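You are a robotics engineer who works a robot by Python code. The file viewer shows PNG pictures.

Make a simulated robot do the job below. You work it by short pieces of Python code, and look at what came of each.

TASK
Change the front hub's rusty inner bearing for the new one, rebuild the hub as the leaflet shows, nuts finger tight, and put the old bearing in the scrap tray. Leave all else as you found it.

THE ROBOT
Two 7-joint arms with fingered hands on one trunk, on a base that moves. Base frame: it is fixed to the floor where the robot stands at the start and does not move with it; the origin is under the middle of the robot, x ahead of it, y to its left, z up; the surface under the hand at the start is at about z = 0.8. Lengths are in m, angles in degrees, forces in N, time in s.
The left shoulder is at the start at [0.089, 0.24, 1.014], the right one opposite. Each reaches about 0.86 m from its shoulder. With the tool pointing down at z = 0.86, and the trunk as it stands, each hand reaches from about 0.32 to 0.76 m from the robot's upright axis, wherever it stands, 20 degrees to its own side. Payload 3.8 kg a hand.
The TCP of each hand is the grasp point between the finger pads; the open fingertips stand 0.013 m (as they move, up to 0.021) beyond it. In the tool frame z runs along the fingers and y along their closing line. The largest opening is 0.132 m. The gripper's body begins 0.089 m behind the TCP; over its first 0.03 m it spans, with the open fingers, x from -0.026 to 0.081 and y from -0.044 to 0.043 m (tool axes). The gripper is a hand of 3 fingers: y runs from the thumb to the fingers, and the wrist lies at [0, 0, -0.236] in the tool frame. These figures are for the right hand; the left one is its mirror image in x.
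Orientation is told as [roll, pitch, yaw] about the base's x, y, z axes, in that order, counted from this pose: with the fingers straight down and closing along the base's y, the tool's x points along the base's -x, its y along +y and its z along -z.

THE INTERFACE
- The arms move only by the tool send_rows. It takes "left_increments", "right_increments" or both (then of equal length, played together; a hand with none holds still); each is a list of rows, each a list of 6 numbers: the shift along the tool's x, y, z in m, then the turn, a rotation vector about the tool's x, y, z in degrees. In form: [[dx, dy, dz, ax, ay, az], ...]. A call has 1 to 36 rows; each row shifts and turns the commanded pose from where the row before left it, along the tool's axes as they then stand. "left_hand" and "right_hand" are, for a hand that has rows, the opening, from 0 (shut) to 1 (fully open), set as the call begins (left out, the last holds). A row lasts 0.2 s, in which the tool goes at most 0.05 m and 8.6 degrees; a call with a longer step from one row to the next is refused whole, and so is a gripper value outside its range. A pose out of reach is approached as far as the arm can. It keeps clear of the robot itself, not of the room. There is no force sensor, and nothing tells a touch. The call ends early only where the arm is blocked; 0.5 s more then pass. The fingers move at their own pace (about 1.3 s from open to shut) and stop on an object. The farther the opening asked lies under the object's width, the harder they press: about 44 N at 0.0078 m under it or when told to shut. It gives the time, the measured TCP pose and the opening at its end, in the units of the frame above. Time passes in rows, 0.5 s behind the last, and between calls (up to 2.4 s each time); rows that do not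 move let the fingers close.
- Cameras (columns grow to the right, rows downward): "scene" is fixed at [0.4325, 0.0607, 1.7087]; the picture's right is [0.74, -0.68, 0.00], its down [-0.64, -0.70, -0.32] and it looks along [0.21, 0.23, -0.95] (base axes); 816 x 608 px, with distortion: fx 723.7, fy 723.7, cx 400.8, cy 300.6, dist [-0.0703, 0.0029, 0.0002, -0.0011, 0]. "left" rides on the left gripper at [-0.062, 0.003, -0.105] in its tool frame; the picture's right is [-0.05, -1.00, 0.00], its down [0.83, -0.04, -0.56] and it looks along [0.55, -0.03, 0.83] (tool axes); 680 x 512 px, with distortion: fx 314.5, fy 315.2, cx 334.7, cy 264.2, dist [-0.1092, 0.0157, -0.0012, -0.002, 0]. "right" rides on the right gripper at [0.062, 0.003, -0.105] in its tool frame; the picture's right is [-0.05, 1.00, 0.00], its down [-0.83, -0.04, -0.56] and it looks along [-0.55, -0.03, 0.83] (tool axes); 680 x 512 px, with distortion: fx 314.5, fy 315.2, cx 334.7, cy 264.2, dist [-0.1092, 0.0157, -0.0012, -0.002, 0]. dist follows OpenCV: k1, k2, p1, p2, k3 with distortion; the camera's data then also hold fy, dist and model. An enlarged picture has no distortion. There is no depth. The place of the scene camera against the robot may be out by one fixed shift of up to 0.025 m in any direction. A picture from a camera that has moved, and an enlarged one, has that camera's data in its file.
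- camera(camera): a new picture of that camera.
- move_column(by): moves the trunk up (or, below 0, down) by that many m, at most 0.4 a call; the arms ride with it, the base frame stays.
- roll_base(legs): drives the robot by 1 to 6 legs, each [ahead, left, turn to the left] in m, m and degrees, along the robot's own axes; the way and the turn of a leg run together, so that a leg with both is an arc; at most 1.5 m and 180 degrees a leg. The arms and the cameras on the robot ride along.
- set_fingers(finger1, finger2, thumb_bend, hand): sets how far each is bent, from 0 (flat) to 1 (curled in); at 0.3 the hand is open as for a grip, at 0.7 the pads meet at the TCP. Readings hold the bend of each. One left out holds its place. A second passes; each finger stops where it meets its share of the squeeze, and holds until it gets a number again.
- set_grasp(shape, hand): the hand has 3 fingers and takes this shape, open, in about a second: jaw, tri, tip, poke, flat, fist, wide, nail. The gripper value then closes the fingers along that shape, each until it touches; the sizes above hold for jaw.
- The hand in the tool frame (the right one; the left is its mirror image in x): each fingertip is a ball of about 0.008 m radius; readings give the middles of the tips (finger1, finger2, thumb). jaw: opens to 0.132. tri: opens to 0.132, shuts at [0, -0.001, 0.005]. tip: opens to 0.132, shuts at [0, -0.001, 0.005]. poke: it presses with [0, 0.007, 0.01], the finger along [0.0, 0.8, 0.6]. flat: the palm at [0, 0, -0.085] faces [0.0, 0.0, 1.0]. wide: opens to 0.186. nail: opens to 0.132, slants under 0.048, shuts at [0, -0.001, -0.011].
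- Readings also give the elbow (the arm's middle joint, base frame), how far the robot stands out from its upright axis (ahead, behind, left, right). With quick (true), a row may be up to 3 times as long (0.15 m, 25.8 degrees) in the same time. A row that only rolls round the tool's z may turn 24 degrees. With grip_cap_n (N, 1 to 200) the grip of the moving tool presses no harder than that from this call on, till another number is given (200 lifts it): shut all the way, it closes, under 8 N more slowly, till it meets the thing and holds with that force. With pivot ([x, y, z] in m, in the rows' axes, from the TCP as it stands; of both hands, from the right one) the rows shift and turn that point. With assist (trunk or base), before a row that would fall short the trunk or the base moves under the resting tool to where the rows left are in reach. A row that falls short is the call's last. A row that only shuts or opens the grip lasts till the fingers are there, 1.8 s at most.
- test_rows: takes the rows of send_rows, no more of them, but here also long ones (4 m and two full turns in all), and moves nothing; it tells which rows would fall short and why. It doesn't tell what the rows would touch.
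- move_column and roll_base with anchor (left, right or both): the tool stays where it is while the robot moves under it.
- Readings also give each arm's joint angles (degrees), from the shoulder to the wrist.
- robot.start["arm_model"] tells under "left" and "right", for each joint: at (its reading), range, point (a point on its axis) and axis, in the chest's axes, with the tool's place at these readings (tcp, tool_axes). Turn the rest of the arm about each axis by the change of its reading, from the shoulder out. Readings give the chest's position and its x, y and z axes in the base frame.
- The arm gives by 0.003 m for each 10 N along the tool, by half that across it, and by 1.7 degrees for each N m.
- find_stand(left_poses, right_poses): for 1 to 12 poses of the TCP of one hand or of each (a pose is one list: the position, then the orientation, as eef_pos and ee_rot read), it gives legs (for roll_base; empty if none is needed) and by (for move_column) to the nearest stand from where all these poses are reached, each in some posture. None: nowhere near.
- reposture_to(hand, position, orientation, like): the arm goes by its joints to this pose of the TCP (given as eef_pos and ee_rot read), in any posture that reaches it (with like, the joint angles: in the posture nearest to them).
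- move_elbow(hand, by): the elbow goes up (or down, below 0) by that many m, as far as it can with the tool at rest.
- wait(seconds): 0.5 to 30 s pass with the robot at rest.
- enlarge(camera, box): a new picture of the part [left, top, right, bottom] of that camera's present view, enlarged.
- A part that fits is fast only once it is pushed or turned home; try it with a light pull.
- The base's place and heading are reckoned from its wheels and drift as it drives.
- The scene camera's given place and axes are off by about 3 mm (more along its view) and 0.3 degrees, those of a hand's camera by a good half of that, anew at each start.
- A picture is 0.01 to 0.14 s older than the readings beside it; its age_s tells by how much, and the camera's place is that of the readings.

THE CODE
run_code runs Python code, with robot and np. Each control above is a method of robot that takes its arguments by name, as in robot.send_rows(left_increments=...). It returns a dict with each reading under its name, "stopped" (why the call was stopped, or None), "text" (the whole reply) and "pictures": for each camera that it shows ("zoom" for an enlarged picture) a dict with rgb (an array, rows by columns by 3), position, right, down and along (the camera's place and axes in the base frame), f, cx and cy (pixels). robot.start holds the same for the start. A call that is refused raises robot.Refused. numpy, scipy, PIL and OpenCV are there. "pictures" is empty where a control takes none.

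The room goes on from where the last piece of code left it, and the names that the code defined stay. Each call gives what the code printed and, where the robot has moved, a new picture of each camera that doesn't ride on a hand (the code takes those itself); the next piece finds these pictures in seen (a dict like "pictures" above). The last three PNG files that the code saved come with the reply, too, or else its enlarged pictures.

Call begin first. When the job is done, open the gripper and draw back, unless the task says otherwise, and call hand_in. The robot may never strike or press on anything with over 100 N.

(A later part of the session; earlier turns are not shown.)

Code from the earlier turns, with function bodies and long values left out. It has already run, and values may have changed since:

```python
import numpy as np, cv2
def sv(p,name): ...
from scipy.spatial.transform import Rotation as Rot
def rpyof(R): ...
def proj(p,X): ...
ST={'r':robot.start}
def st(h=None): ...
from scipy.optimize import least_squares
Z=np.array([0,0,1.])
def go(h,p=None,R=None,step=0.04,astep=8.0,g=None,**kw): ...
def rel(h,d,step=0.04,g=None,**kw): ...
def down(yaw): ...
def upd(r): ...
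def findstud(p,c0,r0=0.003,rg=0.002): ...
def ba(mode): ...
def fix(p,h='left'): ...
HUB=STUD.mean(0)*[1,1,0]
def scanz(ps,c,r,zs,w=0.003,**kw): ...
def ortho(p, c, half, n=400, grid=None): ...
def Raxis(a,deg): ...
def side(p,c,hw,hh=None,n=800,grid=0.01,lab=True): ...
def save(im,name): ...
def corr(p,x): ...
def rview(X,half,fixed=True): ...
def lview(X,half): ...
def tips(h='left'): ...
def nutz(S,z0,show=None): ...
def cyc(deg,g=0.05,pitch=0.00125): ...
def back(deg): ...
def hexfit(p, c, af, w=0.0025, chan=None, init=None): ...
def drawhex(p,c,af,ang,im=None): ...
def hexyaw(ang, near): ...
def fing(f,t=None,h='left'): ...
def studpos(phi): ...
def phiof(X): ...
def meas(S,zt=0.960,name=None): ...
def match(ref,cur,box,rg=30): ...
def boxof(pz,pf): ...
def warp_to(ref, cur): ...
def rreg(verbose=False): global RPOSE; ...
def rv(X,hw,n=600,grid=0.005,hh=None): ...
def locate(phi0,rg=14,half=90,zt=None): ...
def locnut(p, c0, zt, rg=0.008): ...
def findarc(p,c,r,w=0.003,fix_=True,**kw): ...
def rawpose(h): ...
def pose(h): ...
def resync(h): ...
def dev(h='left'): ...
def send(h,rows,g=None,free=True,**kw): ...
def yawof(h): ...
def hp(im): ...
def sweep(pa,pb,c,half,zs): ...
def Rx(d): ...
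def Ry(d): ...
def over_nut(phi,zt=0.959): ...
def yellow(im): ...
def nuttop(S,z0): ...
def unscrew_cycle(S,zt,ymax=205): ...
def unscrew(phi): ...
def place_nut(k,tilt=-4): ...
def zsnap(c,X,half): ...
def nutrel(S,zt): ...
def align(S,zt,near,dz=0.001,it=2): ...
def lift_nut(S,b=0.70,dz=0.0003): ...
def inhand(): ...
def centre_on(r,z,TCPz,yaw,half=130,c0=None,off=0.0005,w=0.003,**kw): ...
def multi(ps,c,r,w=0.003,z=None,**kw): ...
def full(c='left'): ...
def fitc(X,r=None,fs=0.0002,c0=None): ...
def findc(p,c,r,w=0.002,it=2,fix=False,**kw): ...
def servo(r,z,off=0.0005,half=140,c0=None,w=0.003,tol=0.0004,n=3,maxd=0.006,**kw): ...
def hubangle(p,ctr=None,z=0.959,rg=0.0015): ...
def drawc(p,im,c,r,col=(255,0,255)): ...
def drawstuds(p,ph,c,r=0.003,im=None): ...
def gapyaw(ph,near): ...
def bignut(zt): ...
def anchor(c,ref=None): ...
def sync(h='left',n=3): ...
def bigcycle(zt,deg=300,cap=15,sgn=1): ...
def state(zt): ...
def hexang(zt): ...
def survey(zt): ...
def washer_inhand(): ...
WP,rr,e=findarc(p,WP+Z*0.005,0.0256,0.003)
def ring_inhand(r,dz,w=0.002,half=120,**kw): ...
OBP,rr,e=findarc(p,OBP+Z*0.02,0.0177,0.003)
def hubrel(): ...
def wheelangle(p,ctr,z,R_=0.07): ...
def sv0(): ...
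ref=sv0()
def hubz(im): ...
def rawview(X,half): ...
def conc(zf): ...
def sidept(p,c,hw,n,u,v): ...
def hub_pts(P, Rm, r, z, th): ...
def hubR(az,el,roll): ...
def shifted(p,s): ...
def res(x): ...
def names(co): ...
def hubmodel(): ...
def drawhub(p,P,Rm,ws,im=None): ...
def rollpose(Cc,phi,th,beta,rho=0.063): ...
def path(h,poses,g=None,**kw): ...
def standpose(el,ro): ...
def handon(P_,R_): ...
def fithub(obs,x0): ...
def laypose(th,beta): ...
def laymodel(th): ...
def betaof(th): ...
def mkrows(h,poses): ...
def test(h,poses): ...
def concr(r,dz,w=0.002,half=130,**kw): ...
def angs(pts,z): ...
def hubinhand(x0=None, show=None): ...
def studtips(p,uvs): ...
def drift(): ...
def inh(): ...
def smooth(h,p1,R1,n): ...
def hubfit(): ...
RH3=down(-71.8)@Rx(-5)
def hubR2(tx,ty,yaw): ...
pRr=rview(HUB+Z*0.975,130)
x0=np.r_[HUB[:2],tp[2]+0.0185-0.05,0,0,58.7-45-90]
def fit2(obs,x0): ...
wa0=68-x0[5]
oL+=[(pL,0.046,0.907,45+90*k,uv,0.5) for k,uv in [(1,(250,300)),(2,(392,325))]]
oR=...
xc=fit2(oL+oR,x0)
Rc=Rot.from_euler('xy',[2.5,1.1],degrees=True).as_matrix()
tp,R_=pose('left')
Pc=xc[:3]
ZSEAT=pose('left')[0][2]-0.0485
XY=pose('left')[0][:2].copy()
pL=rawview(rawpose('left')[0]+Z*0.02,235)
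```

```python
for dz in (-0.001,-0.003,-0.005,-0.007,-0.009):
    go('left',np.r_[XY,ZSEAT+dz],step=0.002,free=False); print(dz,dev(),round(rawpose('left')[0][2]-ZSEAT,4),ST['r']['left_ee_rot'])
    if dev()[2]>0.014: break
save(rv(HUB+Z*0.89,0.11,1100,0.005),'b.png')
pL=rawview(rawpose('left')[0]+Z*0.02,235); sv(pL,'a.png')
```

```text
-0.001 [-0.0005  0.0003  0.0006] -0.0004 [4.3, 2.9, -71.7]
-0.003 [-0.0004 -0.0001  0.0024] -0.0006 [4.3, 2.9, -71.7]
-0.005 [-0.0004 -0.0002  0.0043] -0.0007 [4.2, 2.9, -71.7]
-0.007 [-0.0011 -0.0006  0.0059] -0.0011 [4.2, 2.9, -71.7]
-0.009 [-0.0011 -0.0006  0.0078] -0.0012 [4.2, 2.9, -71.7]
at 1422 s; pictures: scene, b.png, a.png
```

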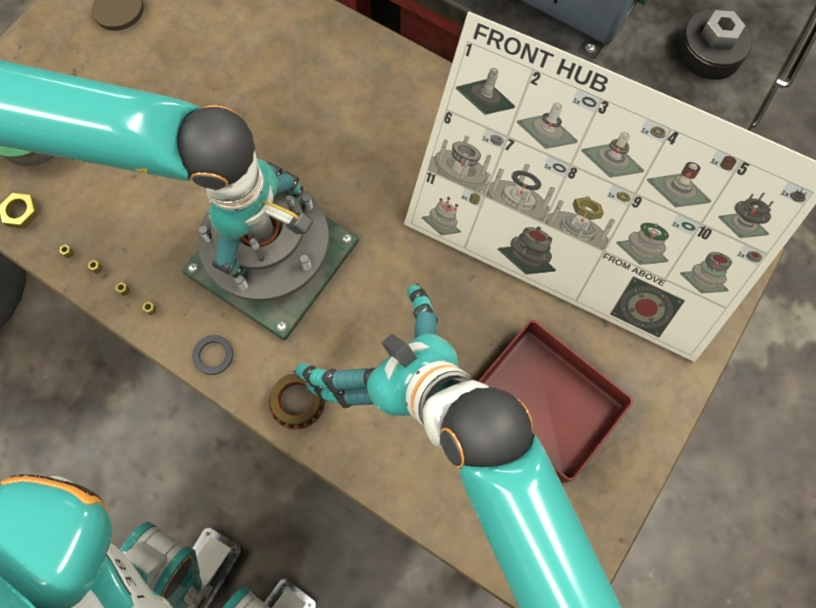

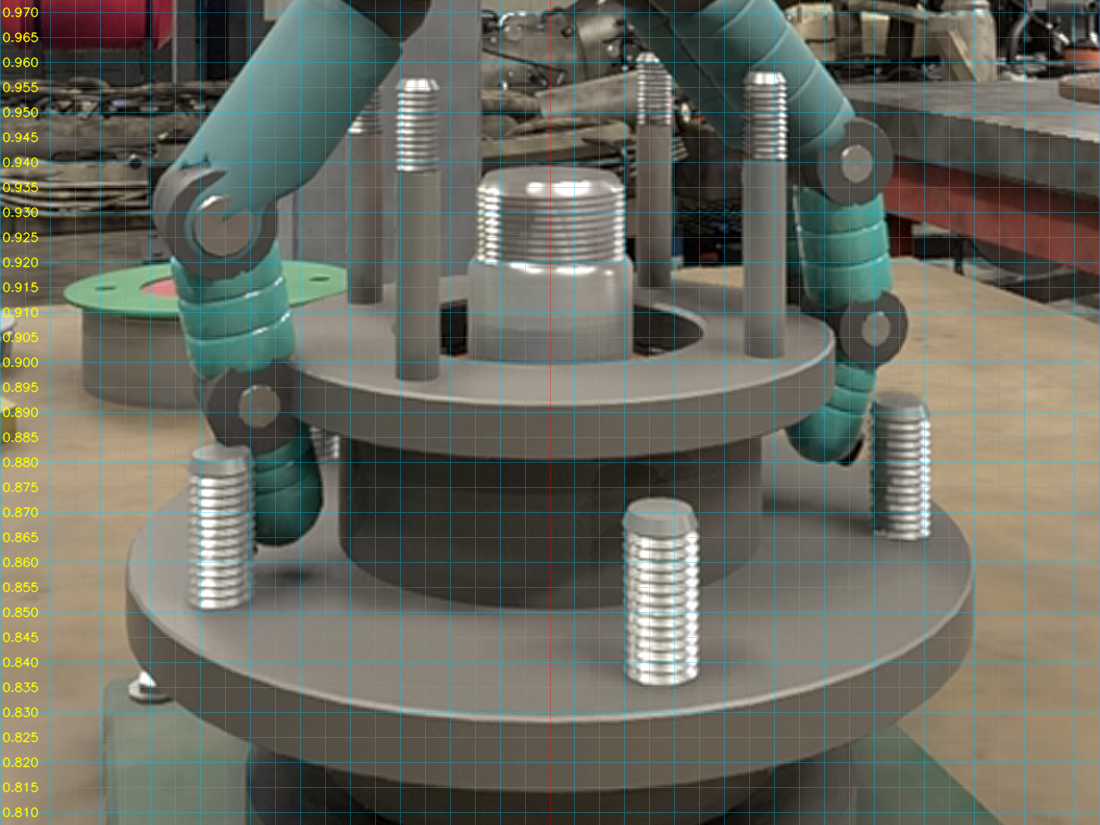

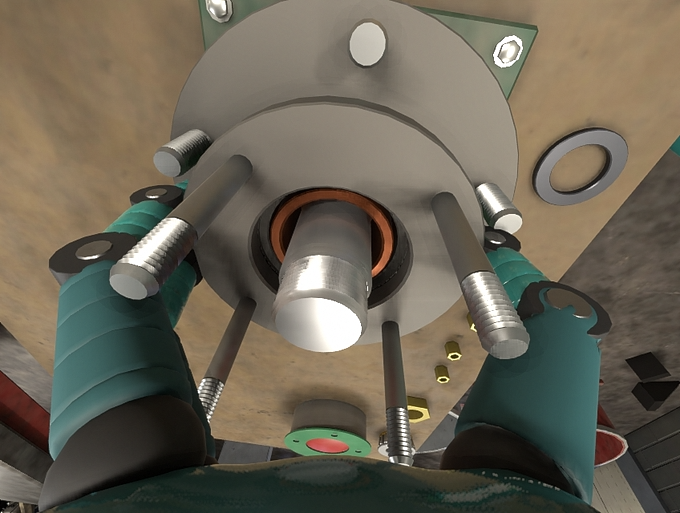

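```python
go('left',np.r_[XY,ZSEAT-0.015],step=0.002,free=False); print(dev(),round(rawpose('left')[0][2]-ZSEAT,4))
go('left',np.r_[XY,ZSEAT-0.004],step=0.003,free=False); print(dev())
send('left',[[0]*6],g=0.9,grip_cap_n=20,free=False); send('left',[[0]*6]*2,free=False); print(dev()); tips()
tp,R_=pose('left'); go('left',tp+Z*0.004+R_[:,0]*0.0015,R_,free=False)
send('left',[[0]*6],g=1.0,free=False); print(dev())
rel('left',[0,0,0.03],step=0.006,free=False); print(dev())
rel('left',[0,0,0.08],step=0.02)
go('left',np.r_[HUB[:2],1.0],down(-60),step=0.02); sync('left')
p=lview(HUB+Z*0.93,150); ph,cc,s_=hubangle(p); cb,rb,eb=findarc(p,np.r_[HUB[:2],0.907],0.0305,0.002,False); cs,rs_,es=findarc(p,np.r_[HUB[:2],0.9375],0.013,0.002)
print(ph,cc-HUB,cb-cs,rb,eb); save(drawc(p,drawstuds(p,ph,cc),cb,rb),'a.png')
save(rv(HUB+Z*0.89,0.11,1100,0.005),'b.png')
```

```text
[-0.0003 -0.0007  0.0134] -0.0016
[-0.0003  0.0004  0.003 ]
[ 0.0022 -0.0013  0.0082]
w 0.1201 [0.34, 0.34, 0.33] [[-0.0123, 0.068, 0.0062], [0.0121, 0.068, 0.0046], [-0.0003, -0.0705, 0.0043]]
[-0.0007  0.0013 -0.0018]
[-0.0005  0.0018 -0.0009]
58.375 [ 0.002  -0.0006  0.959 ] [-0.0014 -0.0009 -0.0305] 0.030252094624483555 0.0001715232001922827
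at 1435 s; pictures: scene, a.png, b.png
```

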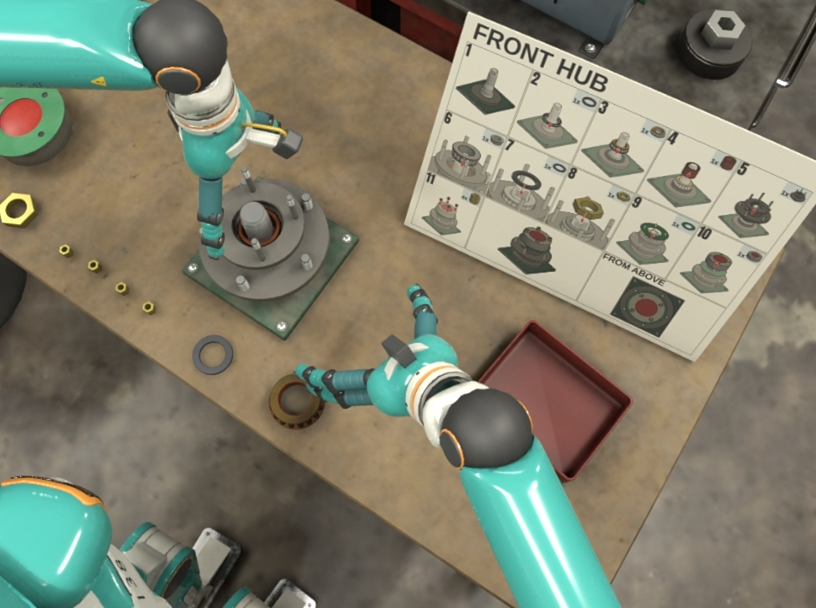

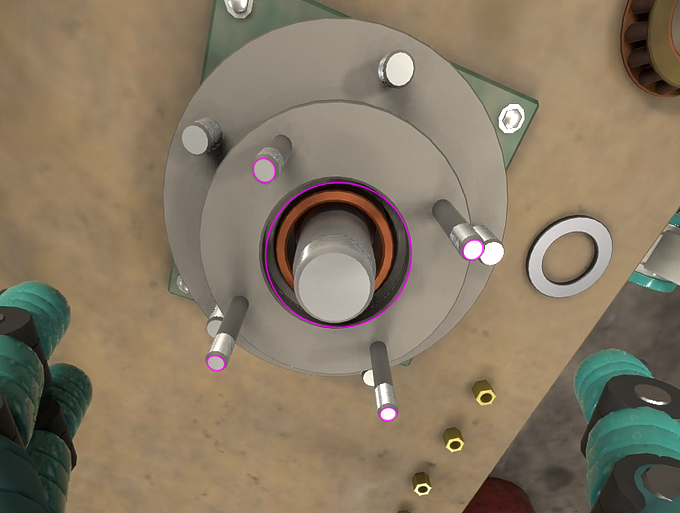

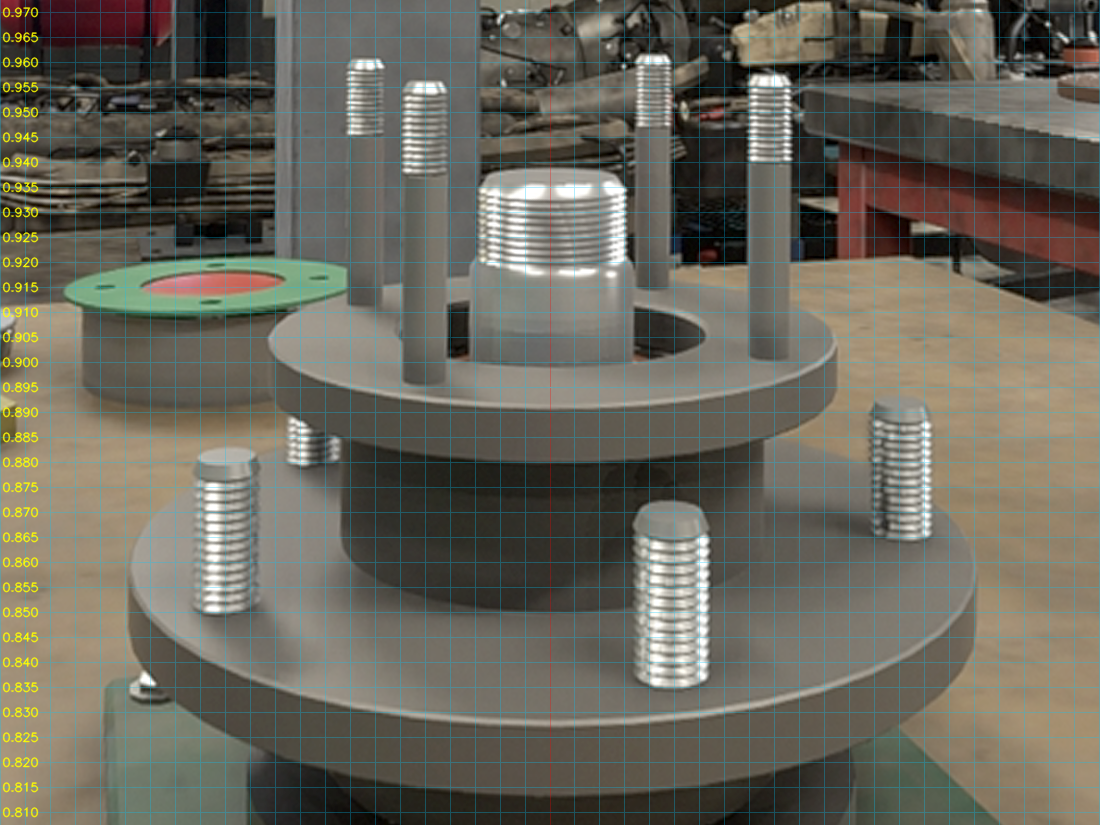

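```python
im=sv0()
print([np.round(match(ref,im,b,20)[0],1) for b in [(455,165,550,215),(560,670,700,745),(300,670,420,745),(600,370,720,440)]])
save(np.hstack([ref[:,:500],im[:,500:]]),'b.png')
ST['bad']=False
go('left',np.r_[HUB[:2],1.0],down(15),g=0.58)
go('left',np.r_[OBP[:2],0.97],down(15),step=0.035); go('left',np.r_[OBP[:2],0.86],down(15),step=0.025); sync('left'); st('left')
p=lview(np.r_[OBP[:2],0.818],130); c_,r_,e_=findarc(p,np.r_[OBP[:2],0.818],0.0295,0.003,False); print(c_,r_,e_,OBP); save(drawc(p,p['rgb'].copy(),c_,r_),'a.png')
```

```text
[array([-2.3,  3.5]), array([-1.4,  0.9]), array([ 3.9, -0. ]), array([2.6, 1.8])]
left [0.3025 0.8602 0.8594] [-0.3, -0.2, 14.8] w 0.0758 q [88.9, 96.5, -113.0, 87.9, -70.3, 55.4, -89.5] t 1442.7
[0.3044 0.861  0.818 ] 0.029422448192864183 4.905200667823517e-05 [0.3037 0.86   0.818 ]
at 1443 s; pictures: scene, b.png, a.png
```

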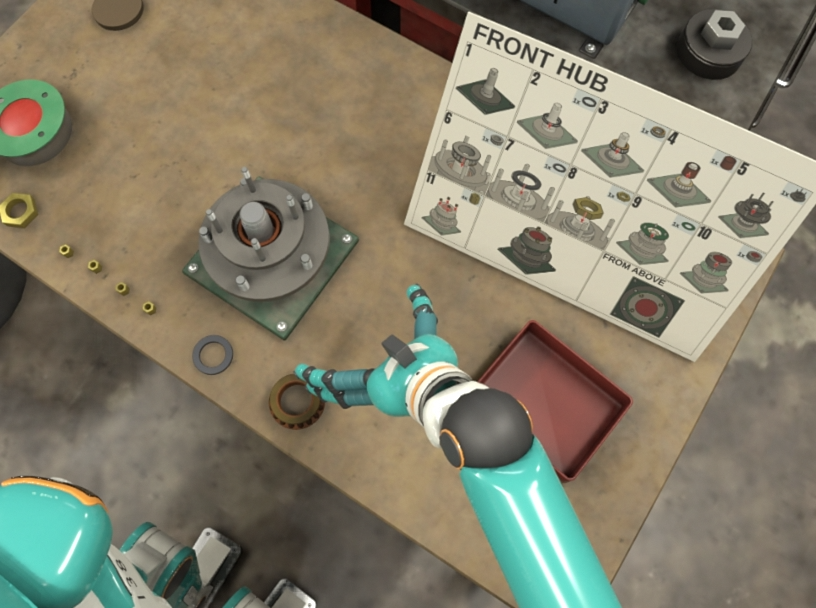

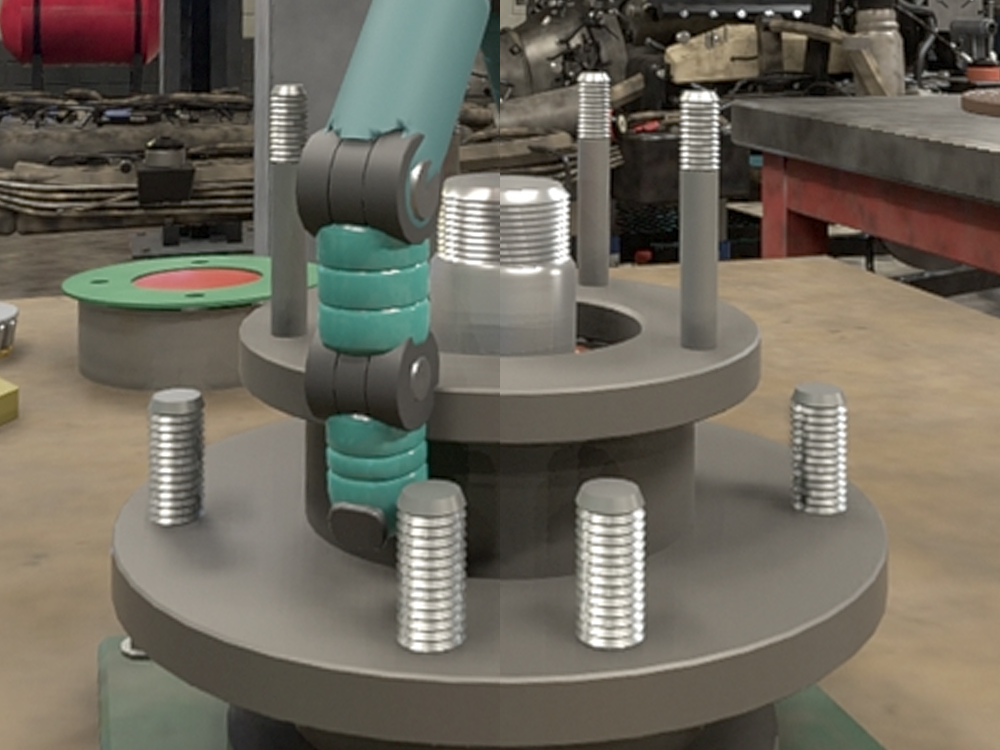

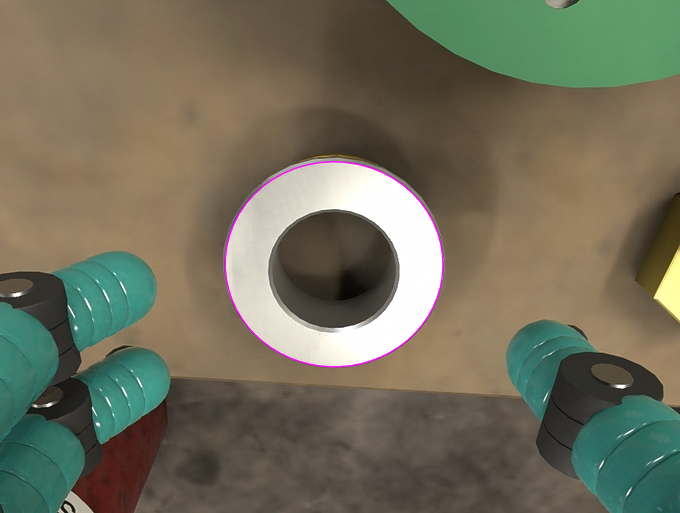

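```python
go('left',np.r_[c_[:2],0.84],down(15),step=0.012)
c_,p=servo(0.0295,0.818,off=0.0,c0=c_,half=130,w=0.002)
tp=pose('left')[0]; go('left',np.r_[tp[:2],0.8203],step=0.007)
send('left',[[0]*6],g=0.3,grip_cap_n=12,free=False); tips(); print(dev())
rel('left',[0,0,0.024],step=0.008,free=False)
o,rr,e,im=ring_inhand(0.0295,0.0023); print(o,rr,e); save(im,'a.png')
rel('left',[0,0,0.155],step=0.025)
go('left',np.r_[HUB[:2],1.0],down(103.4),step=0.025); sync('left'); print(ST['bad'])
go('left',np.r_[HUB[:2],0.972],down(103.4),step=0.012)
o,rr,e,im=ring_inhand(0.0295,0.0023); print(o,rr,e); save(im,'b.png')
save(rv(HUB+Z*0.95,0.06,1000,0.005),'c.png')
```

```text
servo [-0.0004  0.0003 -0.    ] 5e-05
servo [ 0.0001 -0.0002 -0.    ] 5e-05
w 0.0521 [0.54, 0.54, 0.54] [[-0.012, 0.034, 0.0052], [0.0117, 0.0348, 0.0049], [0.0005, -0.035, 0.0032]]
[-0.0004  0.     -0.0003]
[0.0002 0.0009 0.0023] 0.030085684006417396 9.866184012920567e-05
False
[0.0008 0.0007 0.0023] 0.029681602199246166 5.3073147226814776e-05
at 1457 s; pictures: scene, a.png, b.png, c.png
```

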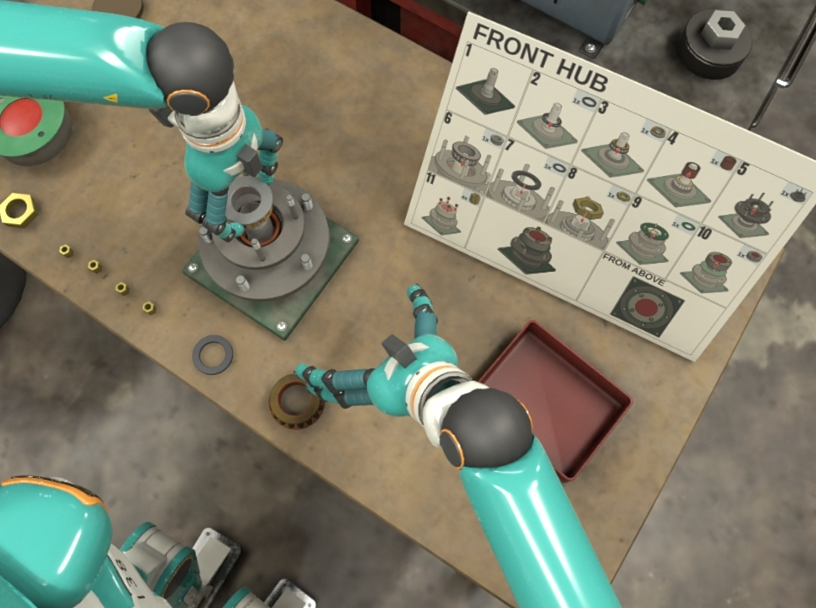

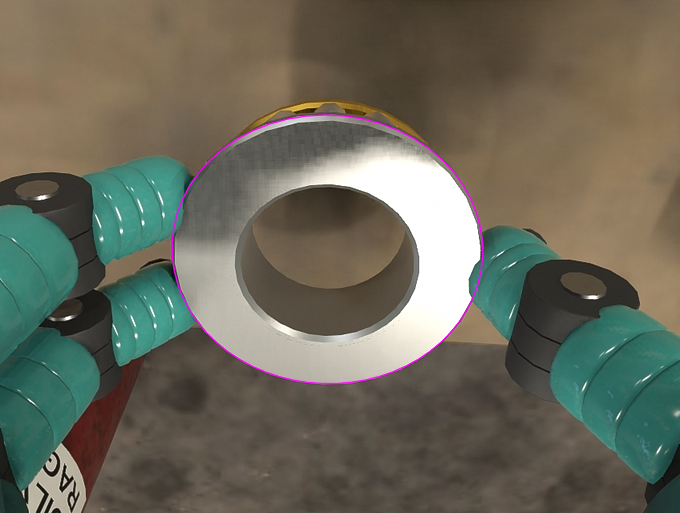

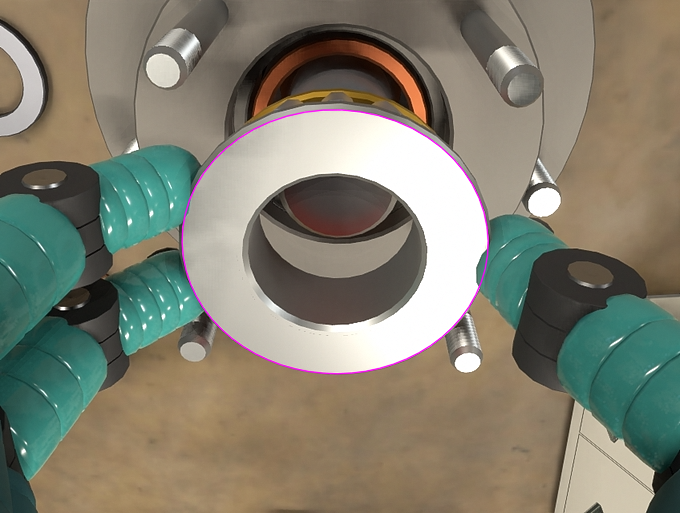

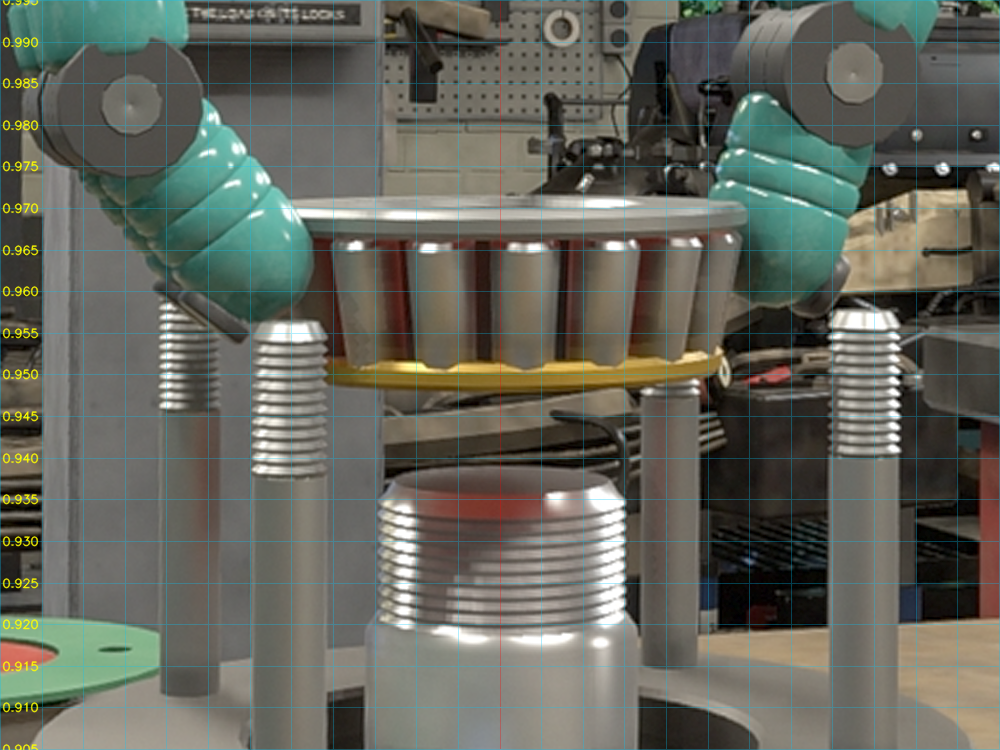

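```python
OFFH=np.array([0.0005,0.0008,0]); R_=down(103.4)
go('left',np.r_[HUB[:2],0.945]-R_@OFFH,R_,step=0.007,free=False); print(dev())
d_,im=concr(0.0297,-0.002,0.0012); save(im,'a.png'); a1=rv(HUB+Z*0.925,0.06,700,0.005)
assert np.linalg.norm(d_)<0.0025
rel('left',-d_+[0,0,-0.002],free=False); XY=pose('left')[0][:2].copy()
for z_ in (0.938,0.933,0.928,0.924,0.921):
    go('left',np.r_[XY,z_],step=0.003,free=False); print(z_,dev(),ST['r']['left_grip_width'])
    if dev()[2]>0.0035: break
save(np.hstack([a1,rv(HUB+Z*0.925,0.06,700,0.005)]),'b.png')
```

```text
[ 0.0006  0.0007 -0.0005]
ring-spindle [-0.0001 -0.0001] r 0.0296 e 7e-05 6e-05
0.938 [-0.0006  0.0005  0.0007] 0.0518
0.933 [-0.0006  0.0004 -0.001 ] 0.0518
0.928 [ 0.001  -0.0003  0.0001] 0.0518
0.924 [ 0.0002 -0.0006 -0.0013] 0.0518
0.921 [0.0002 0.0002 0.0015] 0.052
at 1462 s; pictures: scene, a.png, b.png
```

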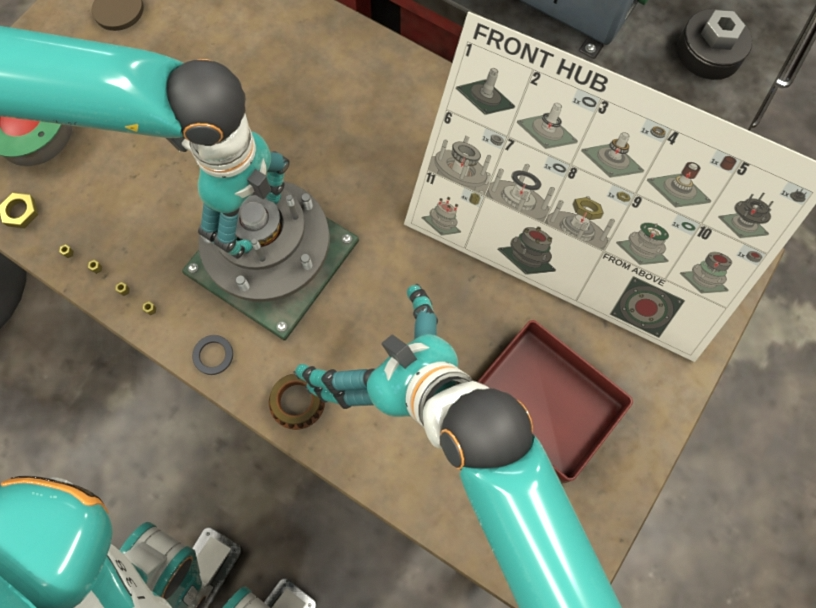

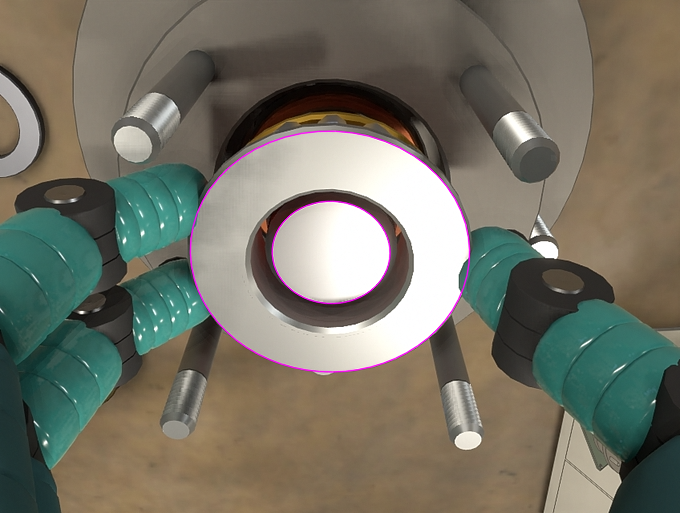

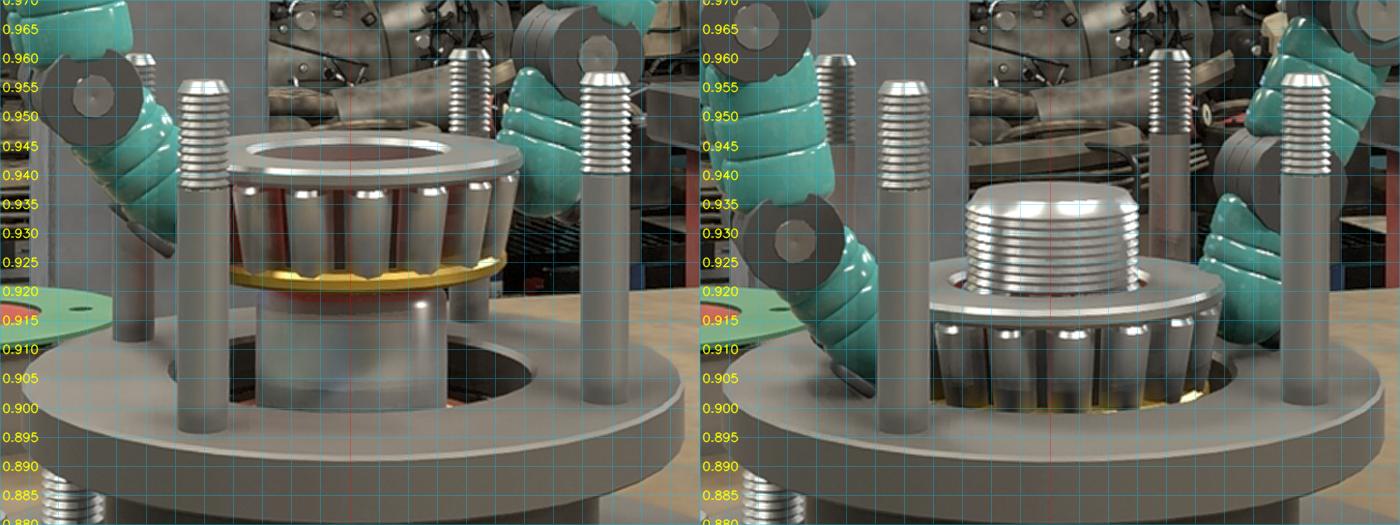

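```python
rel('left',[0,0,0.0012],free=False)
send('left',[[0]*6],g=0.52,free=False)
rel('left',[0,0,0.016],step=0.006,free=False); a1=rv(HUB+Z*0.925,0.06,700,0.005)
send('left',[[0]*6],g=0.275,free=False); tips()
for z_ in (0.933,0.930,0.927,0.924):
    go('left',np.r_[XY,z_],step=0.003,free=False); print(z_,dev(),ST['r']['left_grip_width'])
    if dev()[2]>0.005: break
a2=rv(HUB+Z*0.925,0.06,700,0.005)
go('left',np.r_[XY,0.94],step=0.005,free=False); go('left',np.r_[XY,0.99],step=0.02)
save(np.hstack([a1,a2]),'b.png'); save(rv(HUB+Z*0.92,0.045,1000,0.001),'c.png')
```

```text
w 0.0356 [0.59, 0.59, 0.59] [[-0.0126, 0.0262, 0.0044], [0.0118, 0.0261, 0.0055], [0.0004, -0.0261, 0.0042]]
0.933 [ 0.0003  0.0009 -0.0004] 0.0349
0.93 [-0.0002  0.0007  0.0021] 0.0349
0.927 [ 0.0002 -0.0005  0.0047] 0.036
0.924 [-0.0001 -0.0005  0.0072] 0.0369
at 1471 s; pictures: scene, b.png, c.png
```

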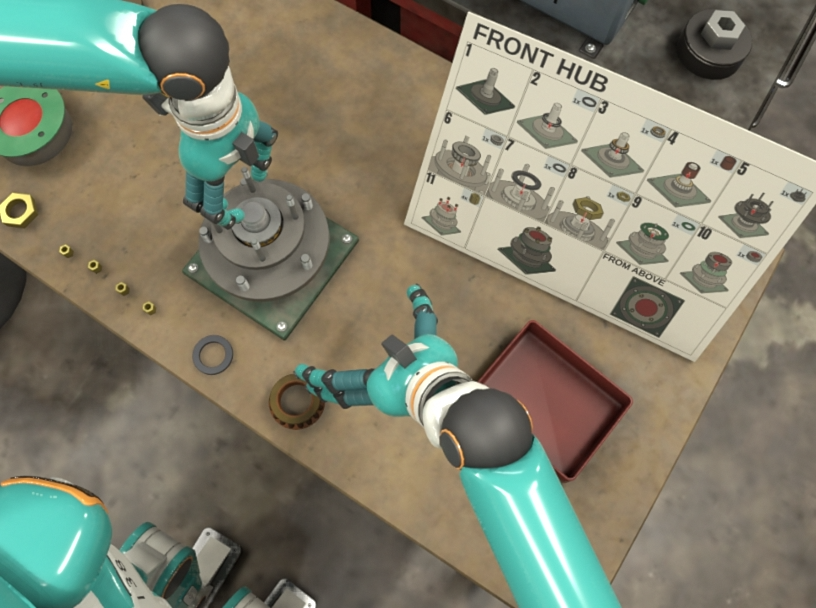

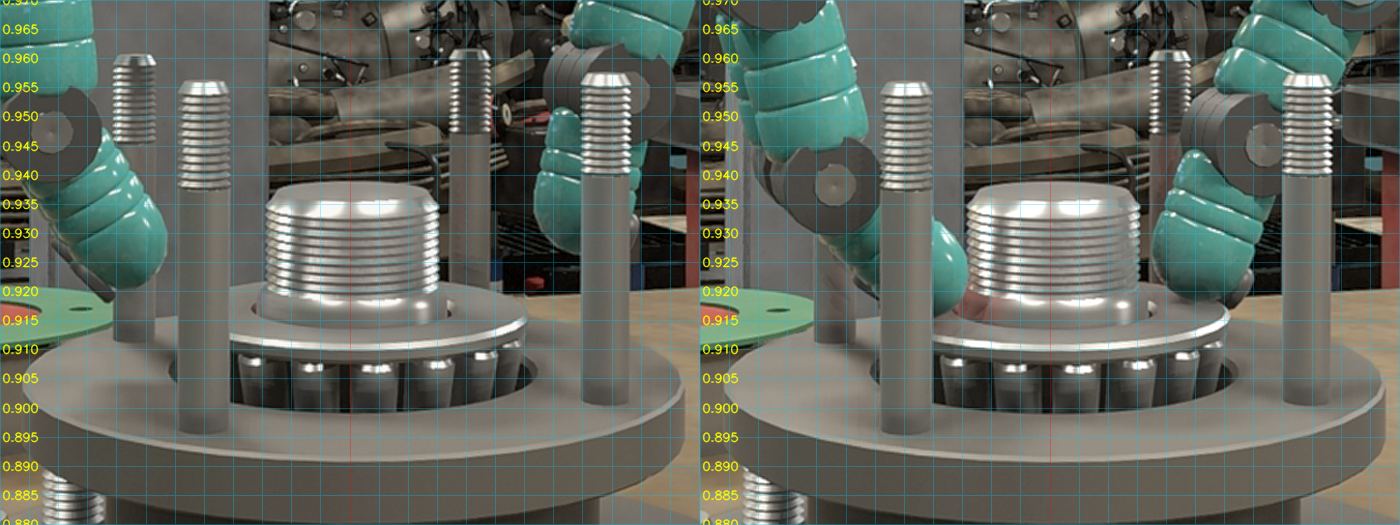

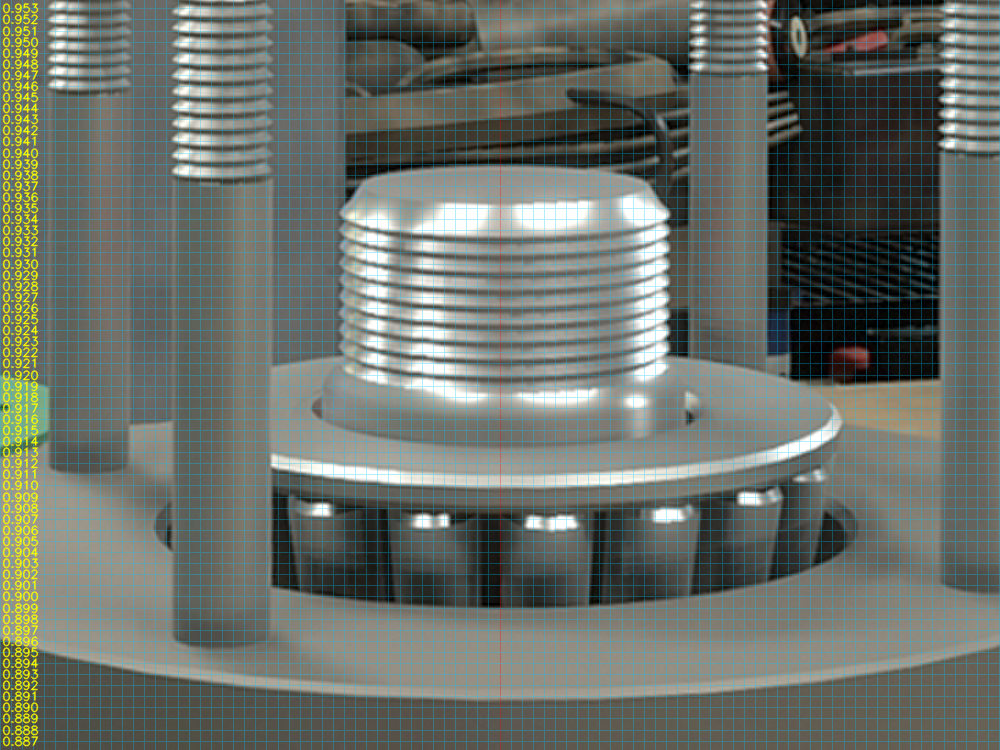

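```python
ST['bad']=False
upd(robot.set_grasp(shape='nail',hand='left')); send('left',[[0]*6],g=0.368); tips()
go('left',np.r_[WP[:2],0.99],down(180),step=0.025); st('left')
go('left',np.r_[WP[:2],0.835],down(180),step=0.025); sync('left'); print(ST['bad'])
p=lview(np.r_[WP[:2],0.803],130); c_,r_,e_=findarc(p,np.r_[WP[:2],0.803],0.0255,0.003,False); print(c_,r_,e_,WP); save(drawc(p,p['rgb'].copy(),c_,r_),'a.png')
```

```text
w 0.049 [0.59, 0.59, 0.42] [[-0.0114, 0.0318, -0.0094], [0.012, 0.0317, -0.0103], [0.0004, -0.0332, -0.011]]
left [0.4134 0.4043 0.9905] [-0.2, 0.3, -179.9] w 0.0489 q [130.3, 51.5, -115.1, 117.9, -65.3, 57.0, 151.1] t 1476.7
False
[0.4127 0.4034 0.803 ] 0.026160856302360567 0.0001593444938952672 [0.4145 0.4038 0.803 ]
at 1480 s; pictures: scene, a.png
```

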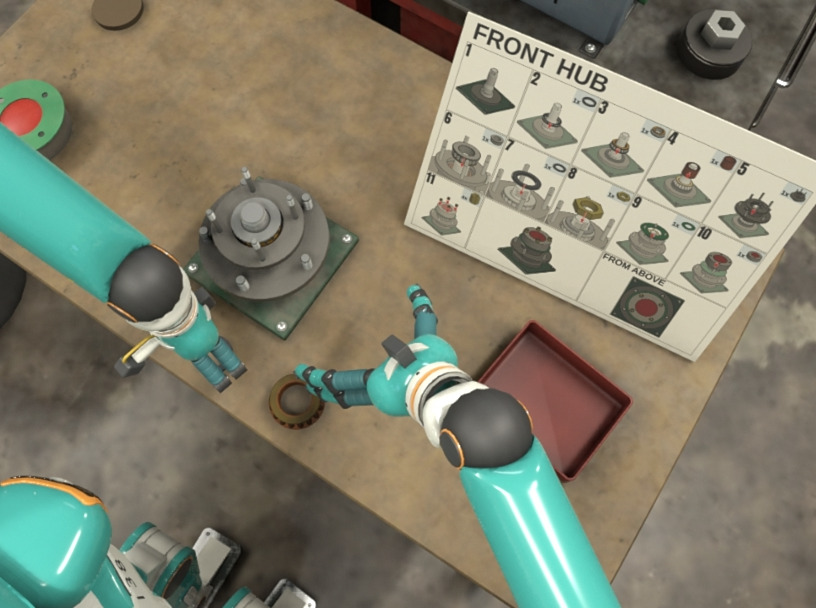

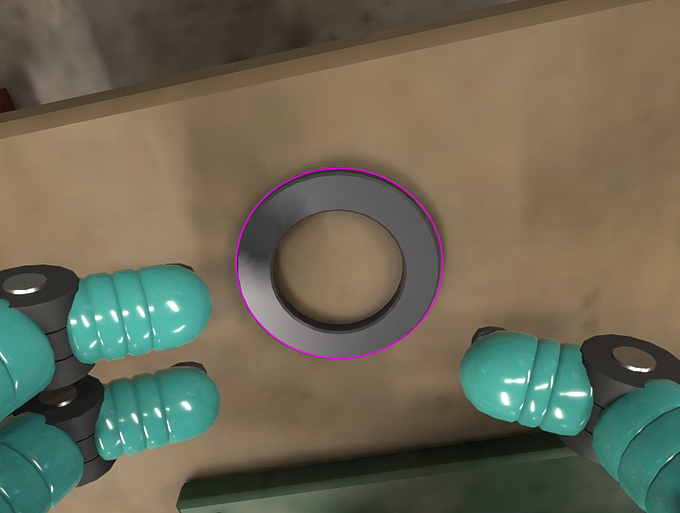

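```python
c2_,r2_,e2_=findarc(p,c_,0.0175,0.002,False); print(c2_,r2_,e2_)
R_=down(180); go('left',np.r_[c2_[:2],0.812]+R_[:,1]*0.0005,R_,step=0.01)
p=lview(c2_,130); c2_,r2_,e2_=findarc(p,c2_,0.0175,0.0015,False); print(c2_-pose('left')[0],r2_,e2_); a0=drawc(p,p['rgb'].copy(),c2_,r2_)
XY=(c2_+R_[:,1]*0.0005)[:2]
for z_ in (0.803,0.800,0.7975):
    go('left',np.r_[XY,z_],step=0.003,free=False); print(z_,dev())
a1=lview(c2_,130)['rgb']
send('left',[[0]*6],g=0.2,grip_cap_n=5,free=False); tips(); print(dev()); a2=lview(c2_,130)['rgb']
rel('left',[0,0,0.024],step=0.008,free=False); tips()
o,e,im=washer_inhand(); print(o,e); save(np.vstack([np.hstack([a0,a1]),np.hstack([a2,im])]),'a.png')
```

```text
[0.4136 0.4032 0.803 ] 0.017380313421601762 4.474696749548479e-05
[ 0.0002 -0.0002 -0.009 ] 0.016929522277500105 8.971660718979507e-05
0.803 [-0.0004  0.0013  0.0013]
0.8 [0.0002 0.0006 0.0017]
0.7975 [0.0002 0.0003 0.0018]
w 0.0425 [0.61, 0.61, 0.43] [[-0.0118, 0.0302, -0.0113], [0.0113, 0.03, -0.0113], [-0.0001, -0.0306, -0.0116]]
[0.0002 0.0004 0.002 ]
w 0.0414 [0.61, 0.61, 0.43] [[-0.0115, 0.0293, -0.0102], [0.0126, 0.0289, -0.01], [-0.0001, -0.0306, -0.0116]]
[-0.0013  0.0005 -0.005 ] 0.0001251667036955978
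at 1485 s; pictures: scene, a.png
```

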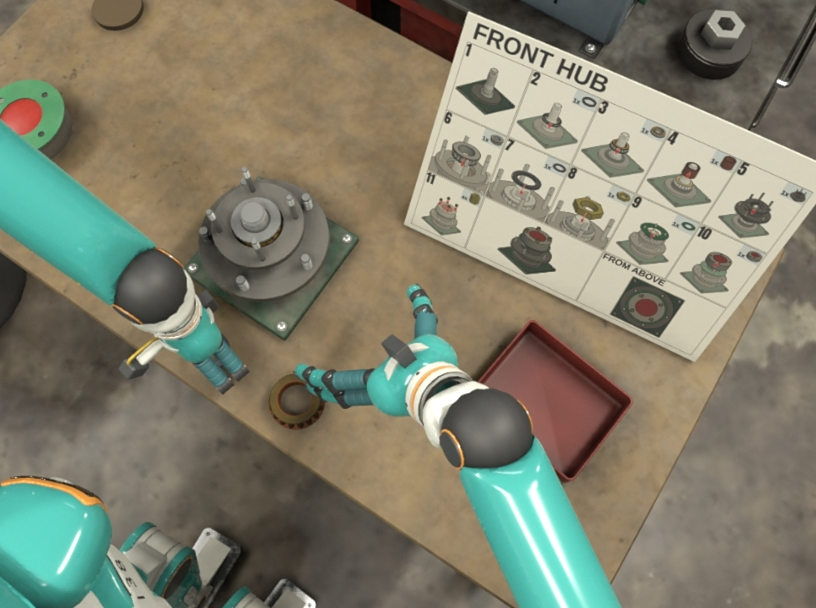

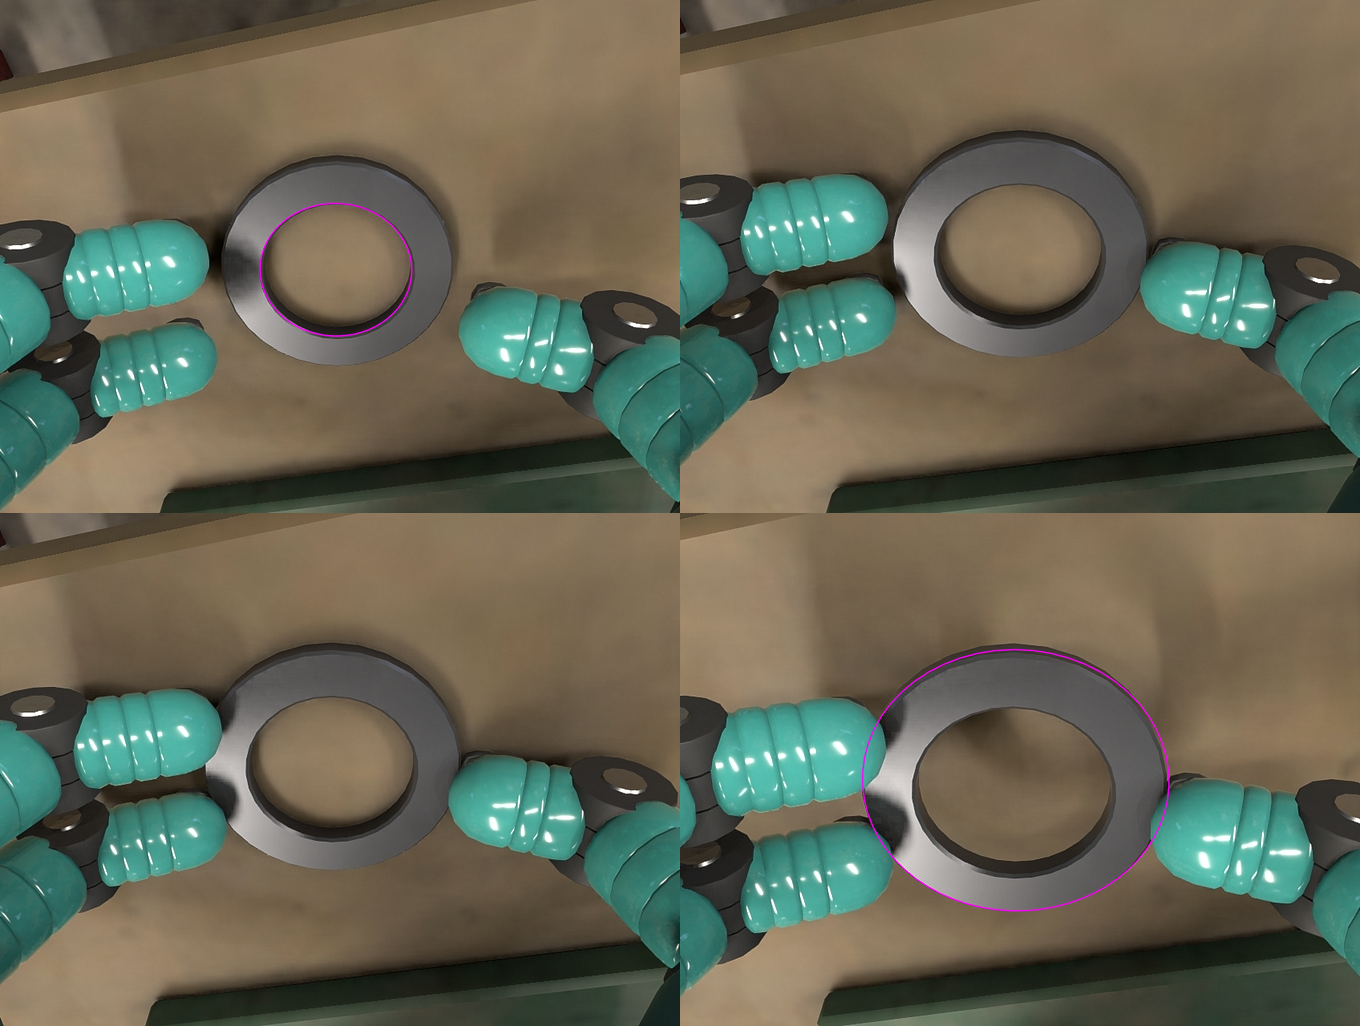

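```python
ST['bad']=False
go('left',np.r_[XY,0.975],step=0.02)
R_=down(103.4); go('left',np.r_[HUB[:2],0.975],R_,step=0.02,astep=7); sync('left'); print(ST['bad'])
OFFH=np.array([-0.0008,0.0007,0])
go('left',np.r_[HUB[:2],0.943]-R_@OFFH,R_,step=0.01,free=False)
d_,im=concr(0.0174,0.004,0.001); save(im,'a.png'); save(rv(HUB+Z*0.935,0.05,1000,0.005),'b.png')
```

```text
False
ring-spindle [ 0.0005 -0.0012] r 0.0169 e 0.0001 0.00017
at 1492 s; pictures: scene, a.png, b.png
```

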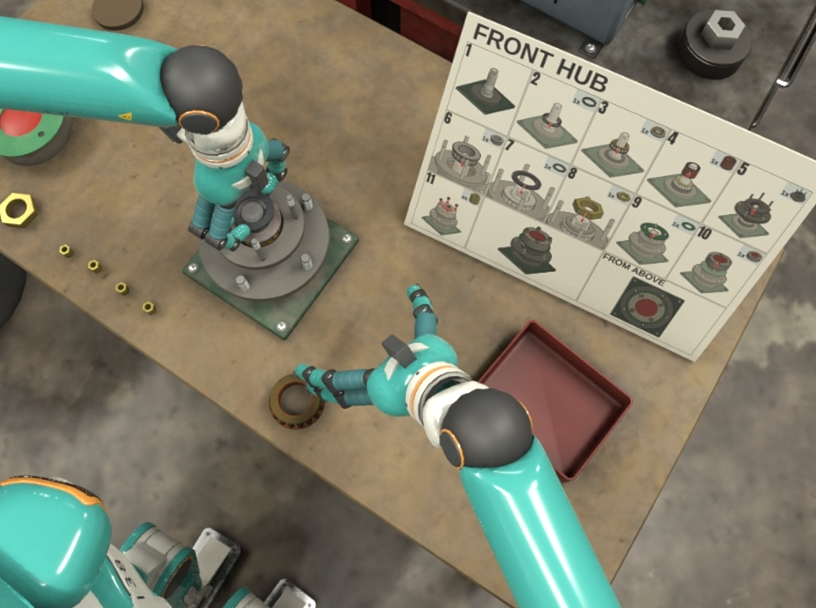

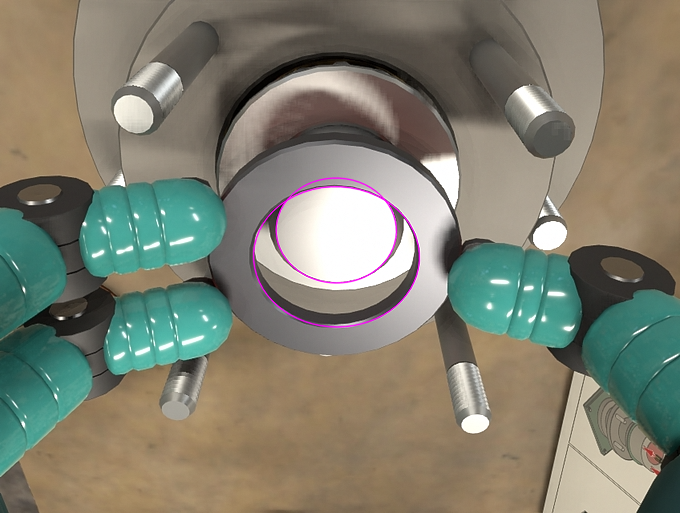

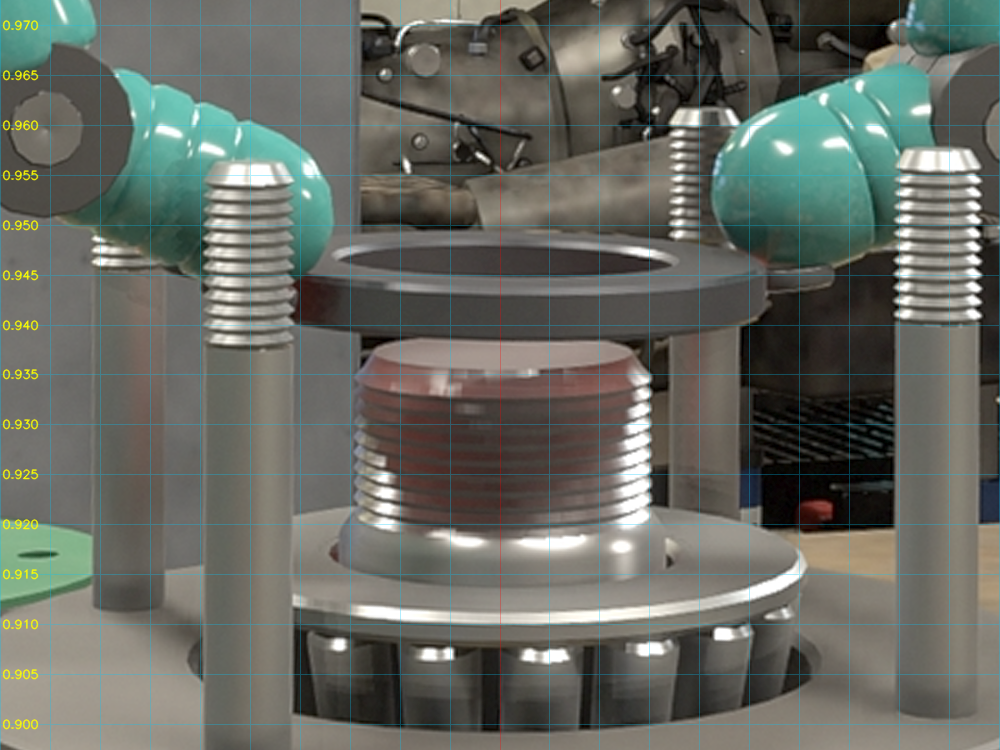

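```python
rel('left',-d_*0.7+[0,0,-0.0085],step=0.004,free=False)
d_,im=concr(0.0174,0.0035,0.0008); save(im,'a.png'); assert np.linalg.norm(d_)<0.002
rel('left',-d_+[0,0,-0.003],free=False); XY=pose('left')[0][:2].copy()
for z_ in (0.925,0.922,0.9195,0.9175):
    go('left',np.r_[XY,z_],step=0.003,free=False); print(z_,dev(),ST['r']['left_grip_width'])
    if dev()[2]>0.003: break
a1=rv(HUB+Z*0.925,0.05,700,0.005)
send('left',[[0]*6],g=0.362,free=False); tips()
go('left',np.r_[XY,0.935],step=0.005,free=False); go('left',np.r_[XY,0.99],step=0.02)
save(np.hstack([a1,rv(HUB+Z*0.925,0.05,700,0.005)]),'b.png')
```

```text
ring-spindle [-0.0004 -0.0004] r 0.0168 e 8e-05 6e-05
0.925 [ 0.0003 -0.001   0.001 ] 0.0414
0.922 [-0.0002 -0.0003  0.0013] 0.0409
0.9195 [-0.0006  0.0002  0.0008] 0.0409
0.9175 [ 0.0005 -0.0015  0.001 ] 0.0409
w 0.0488 [0.59, 0.59, 0.42] [[-0.0119, 0.0321, -0.0116], [0.0124, 0.0319, -0.0104], [-0.0002, -0.0335, -0.0108]]
at 1499 s; pictures: scene, a.png, b.png
```

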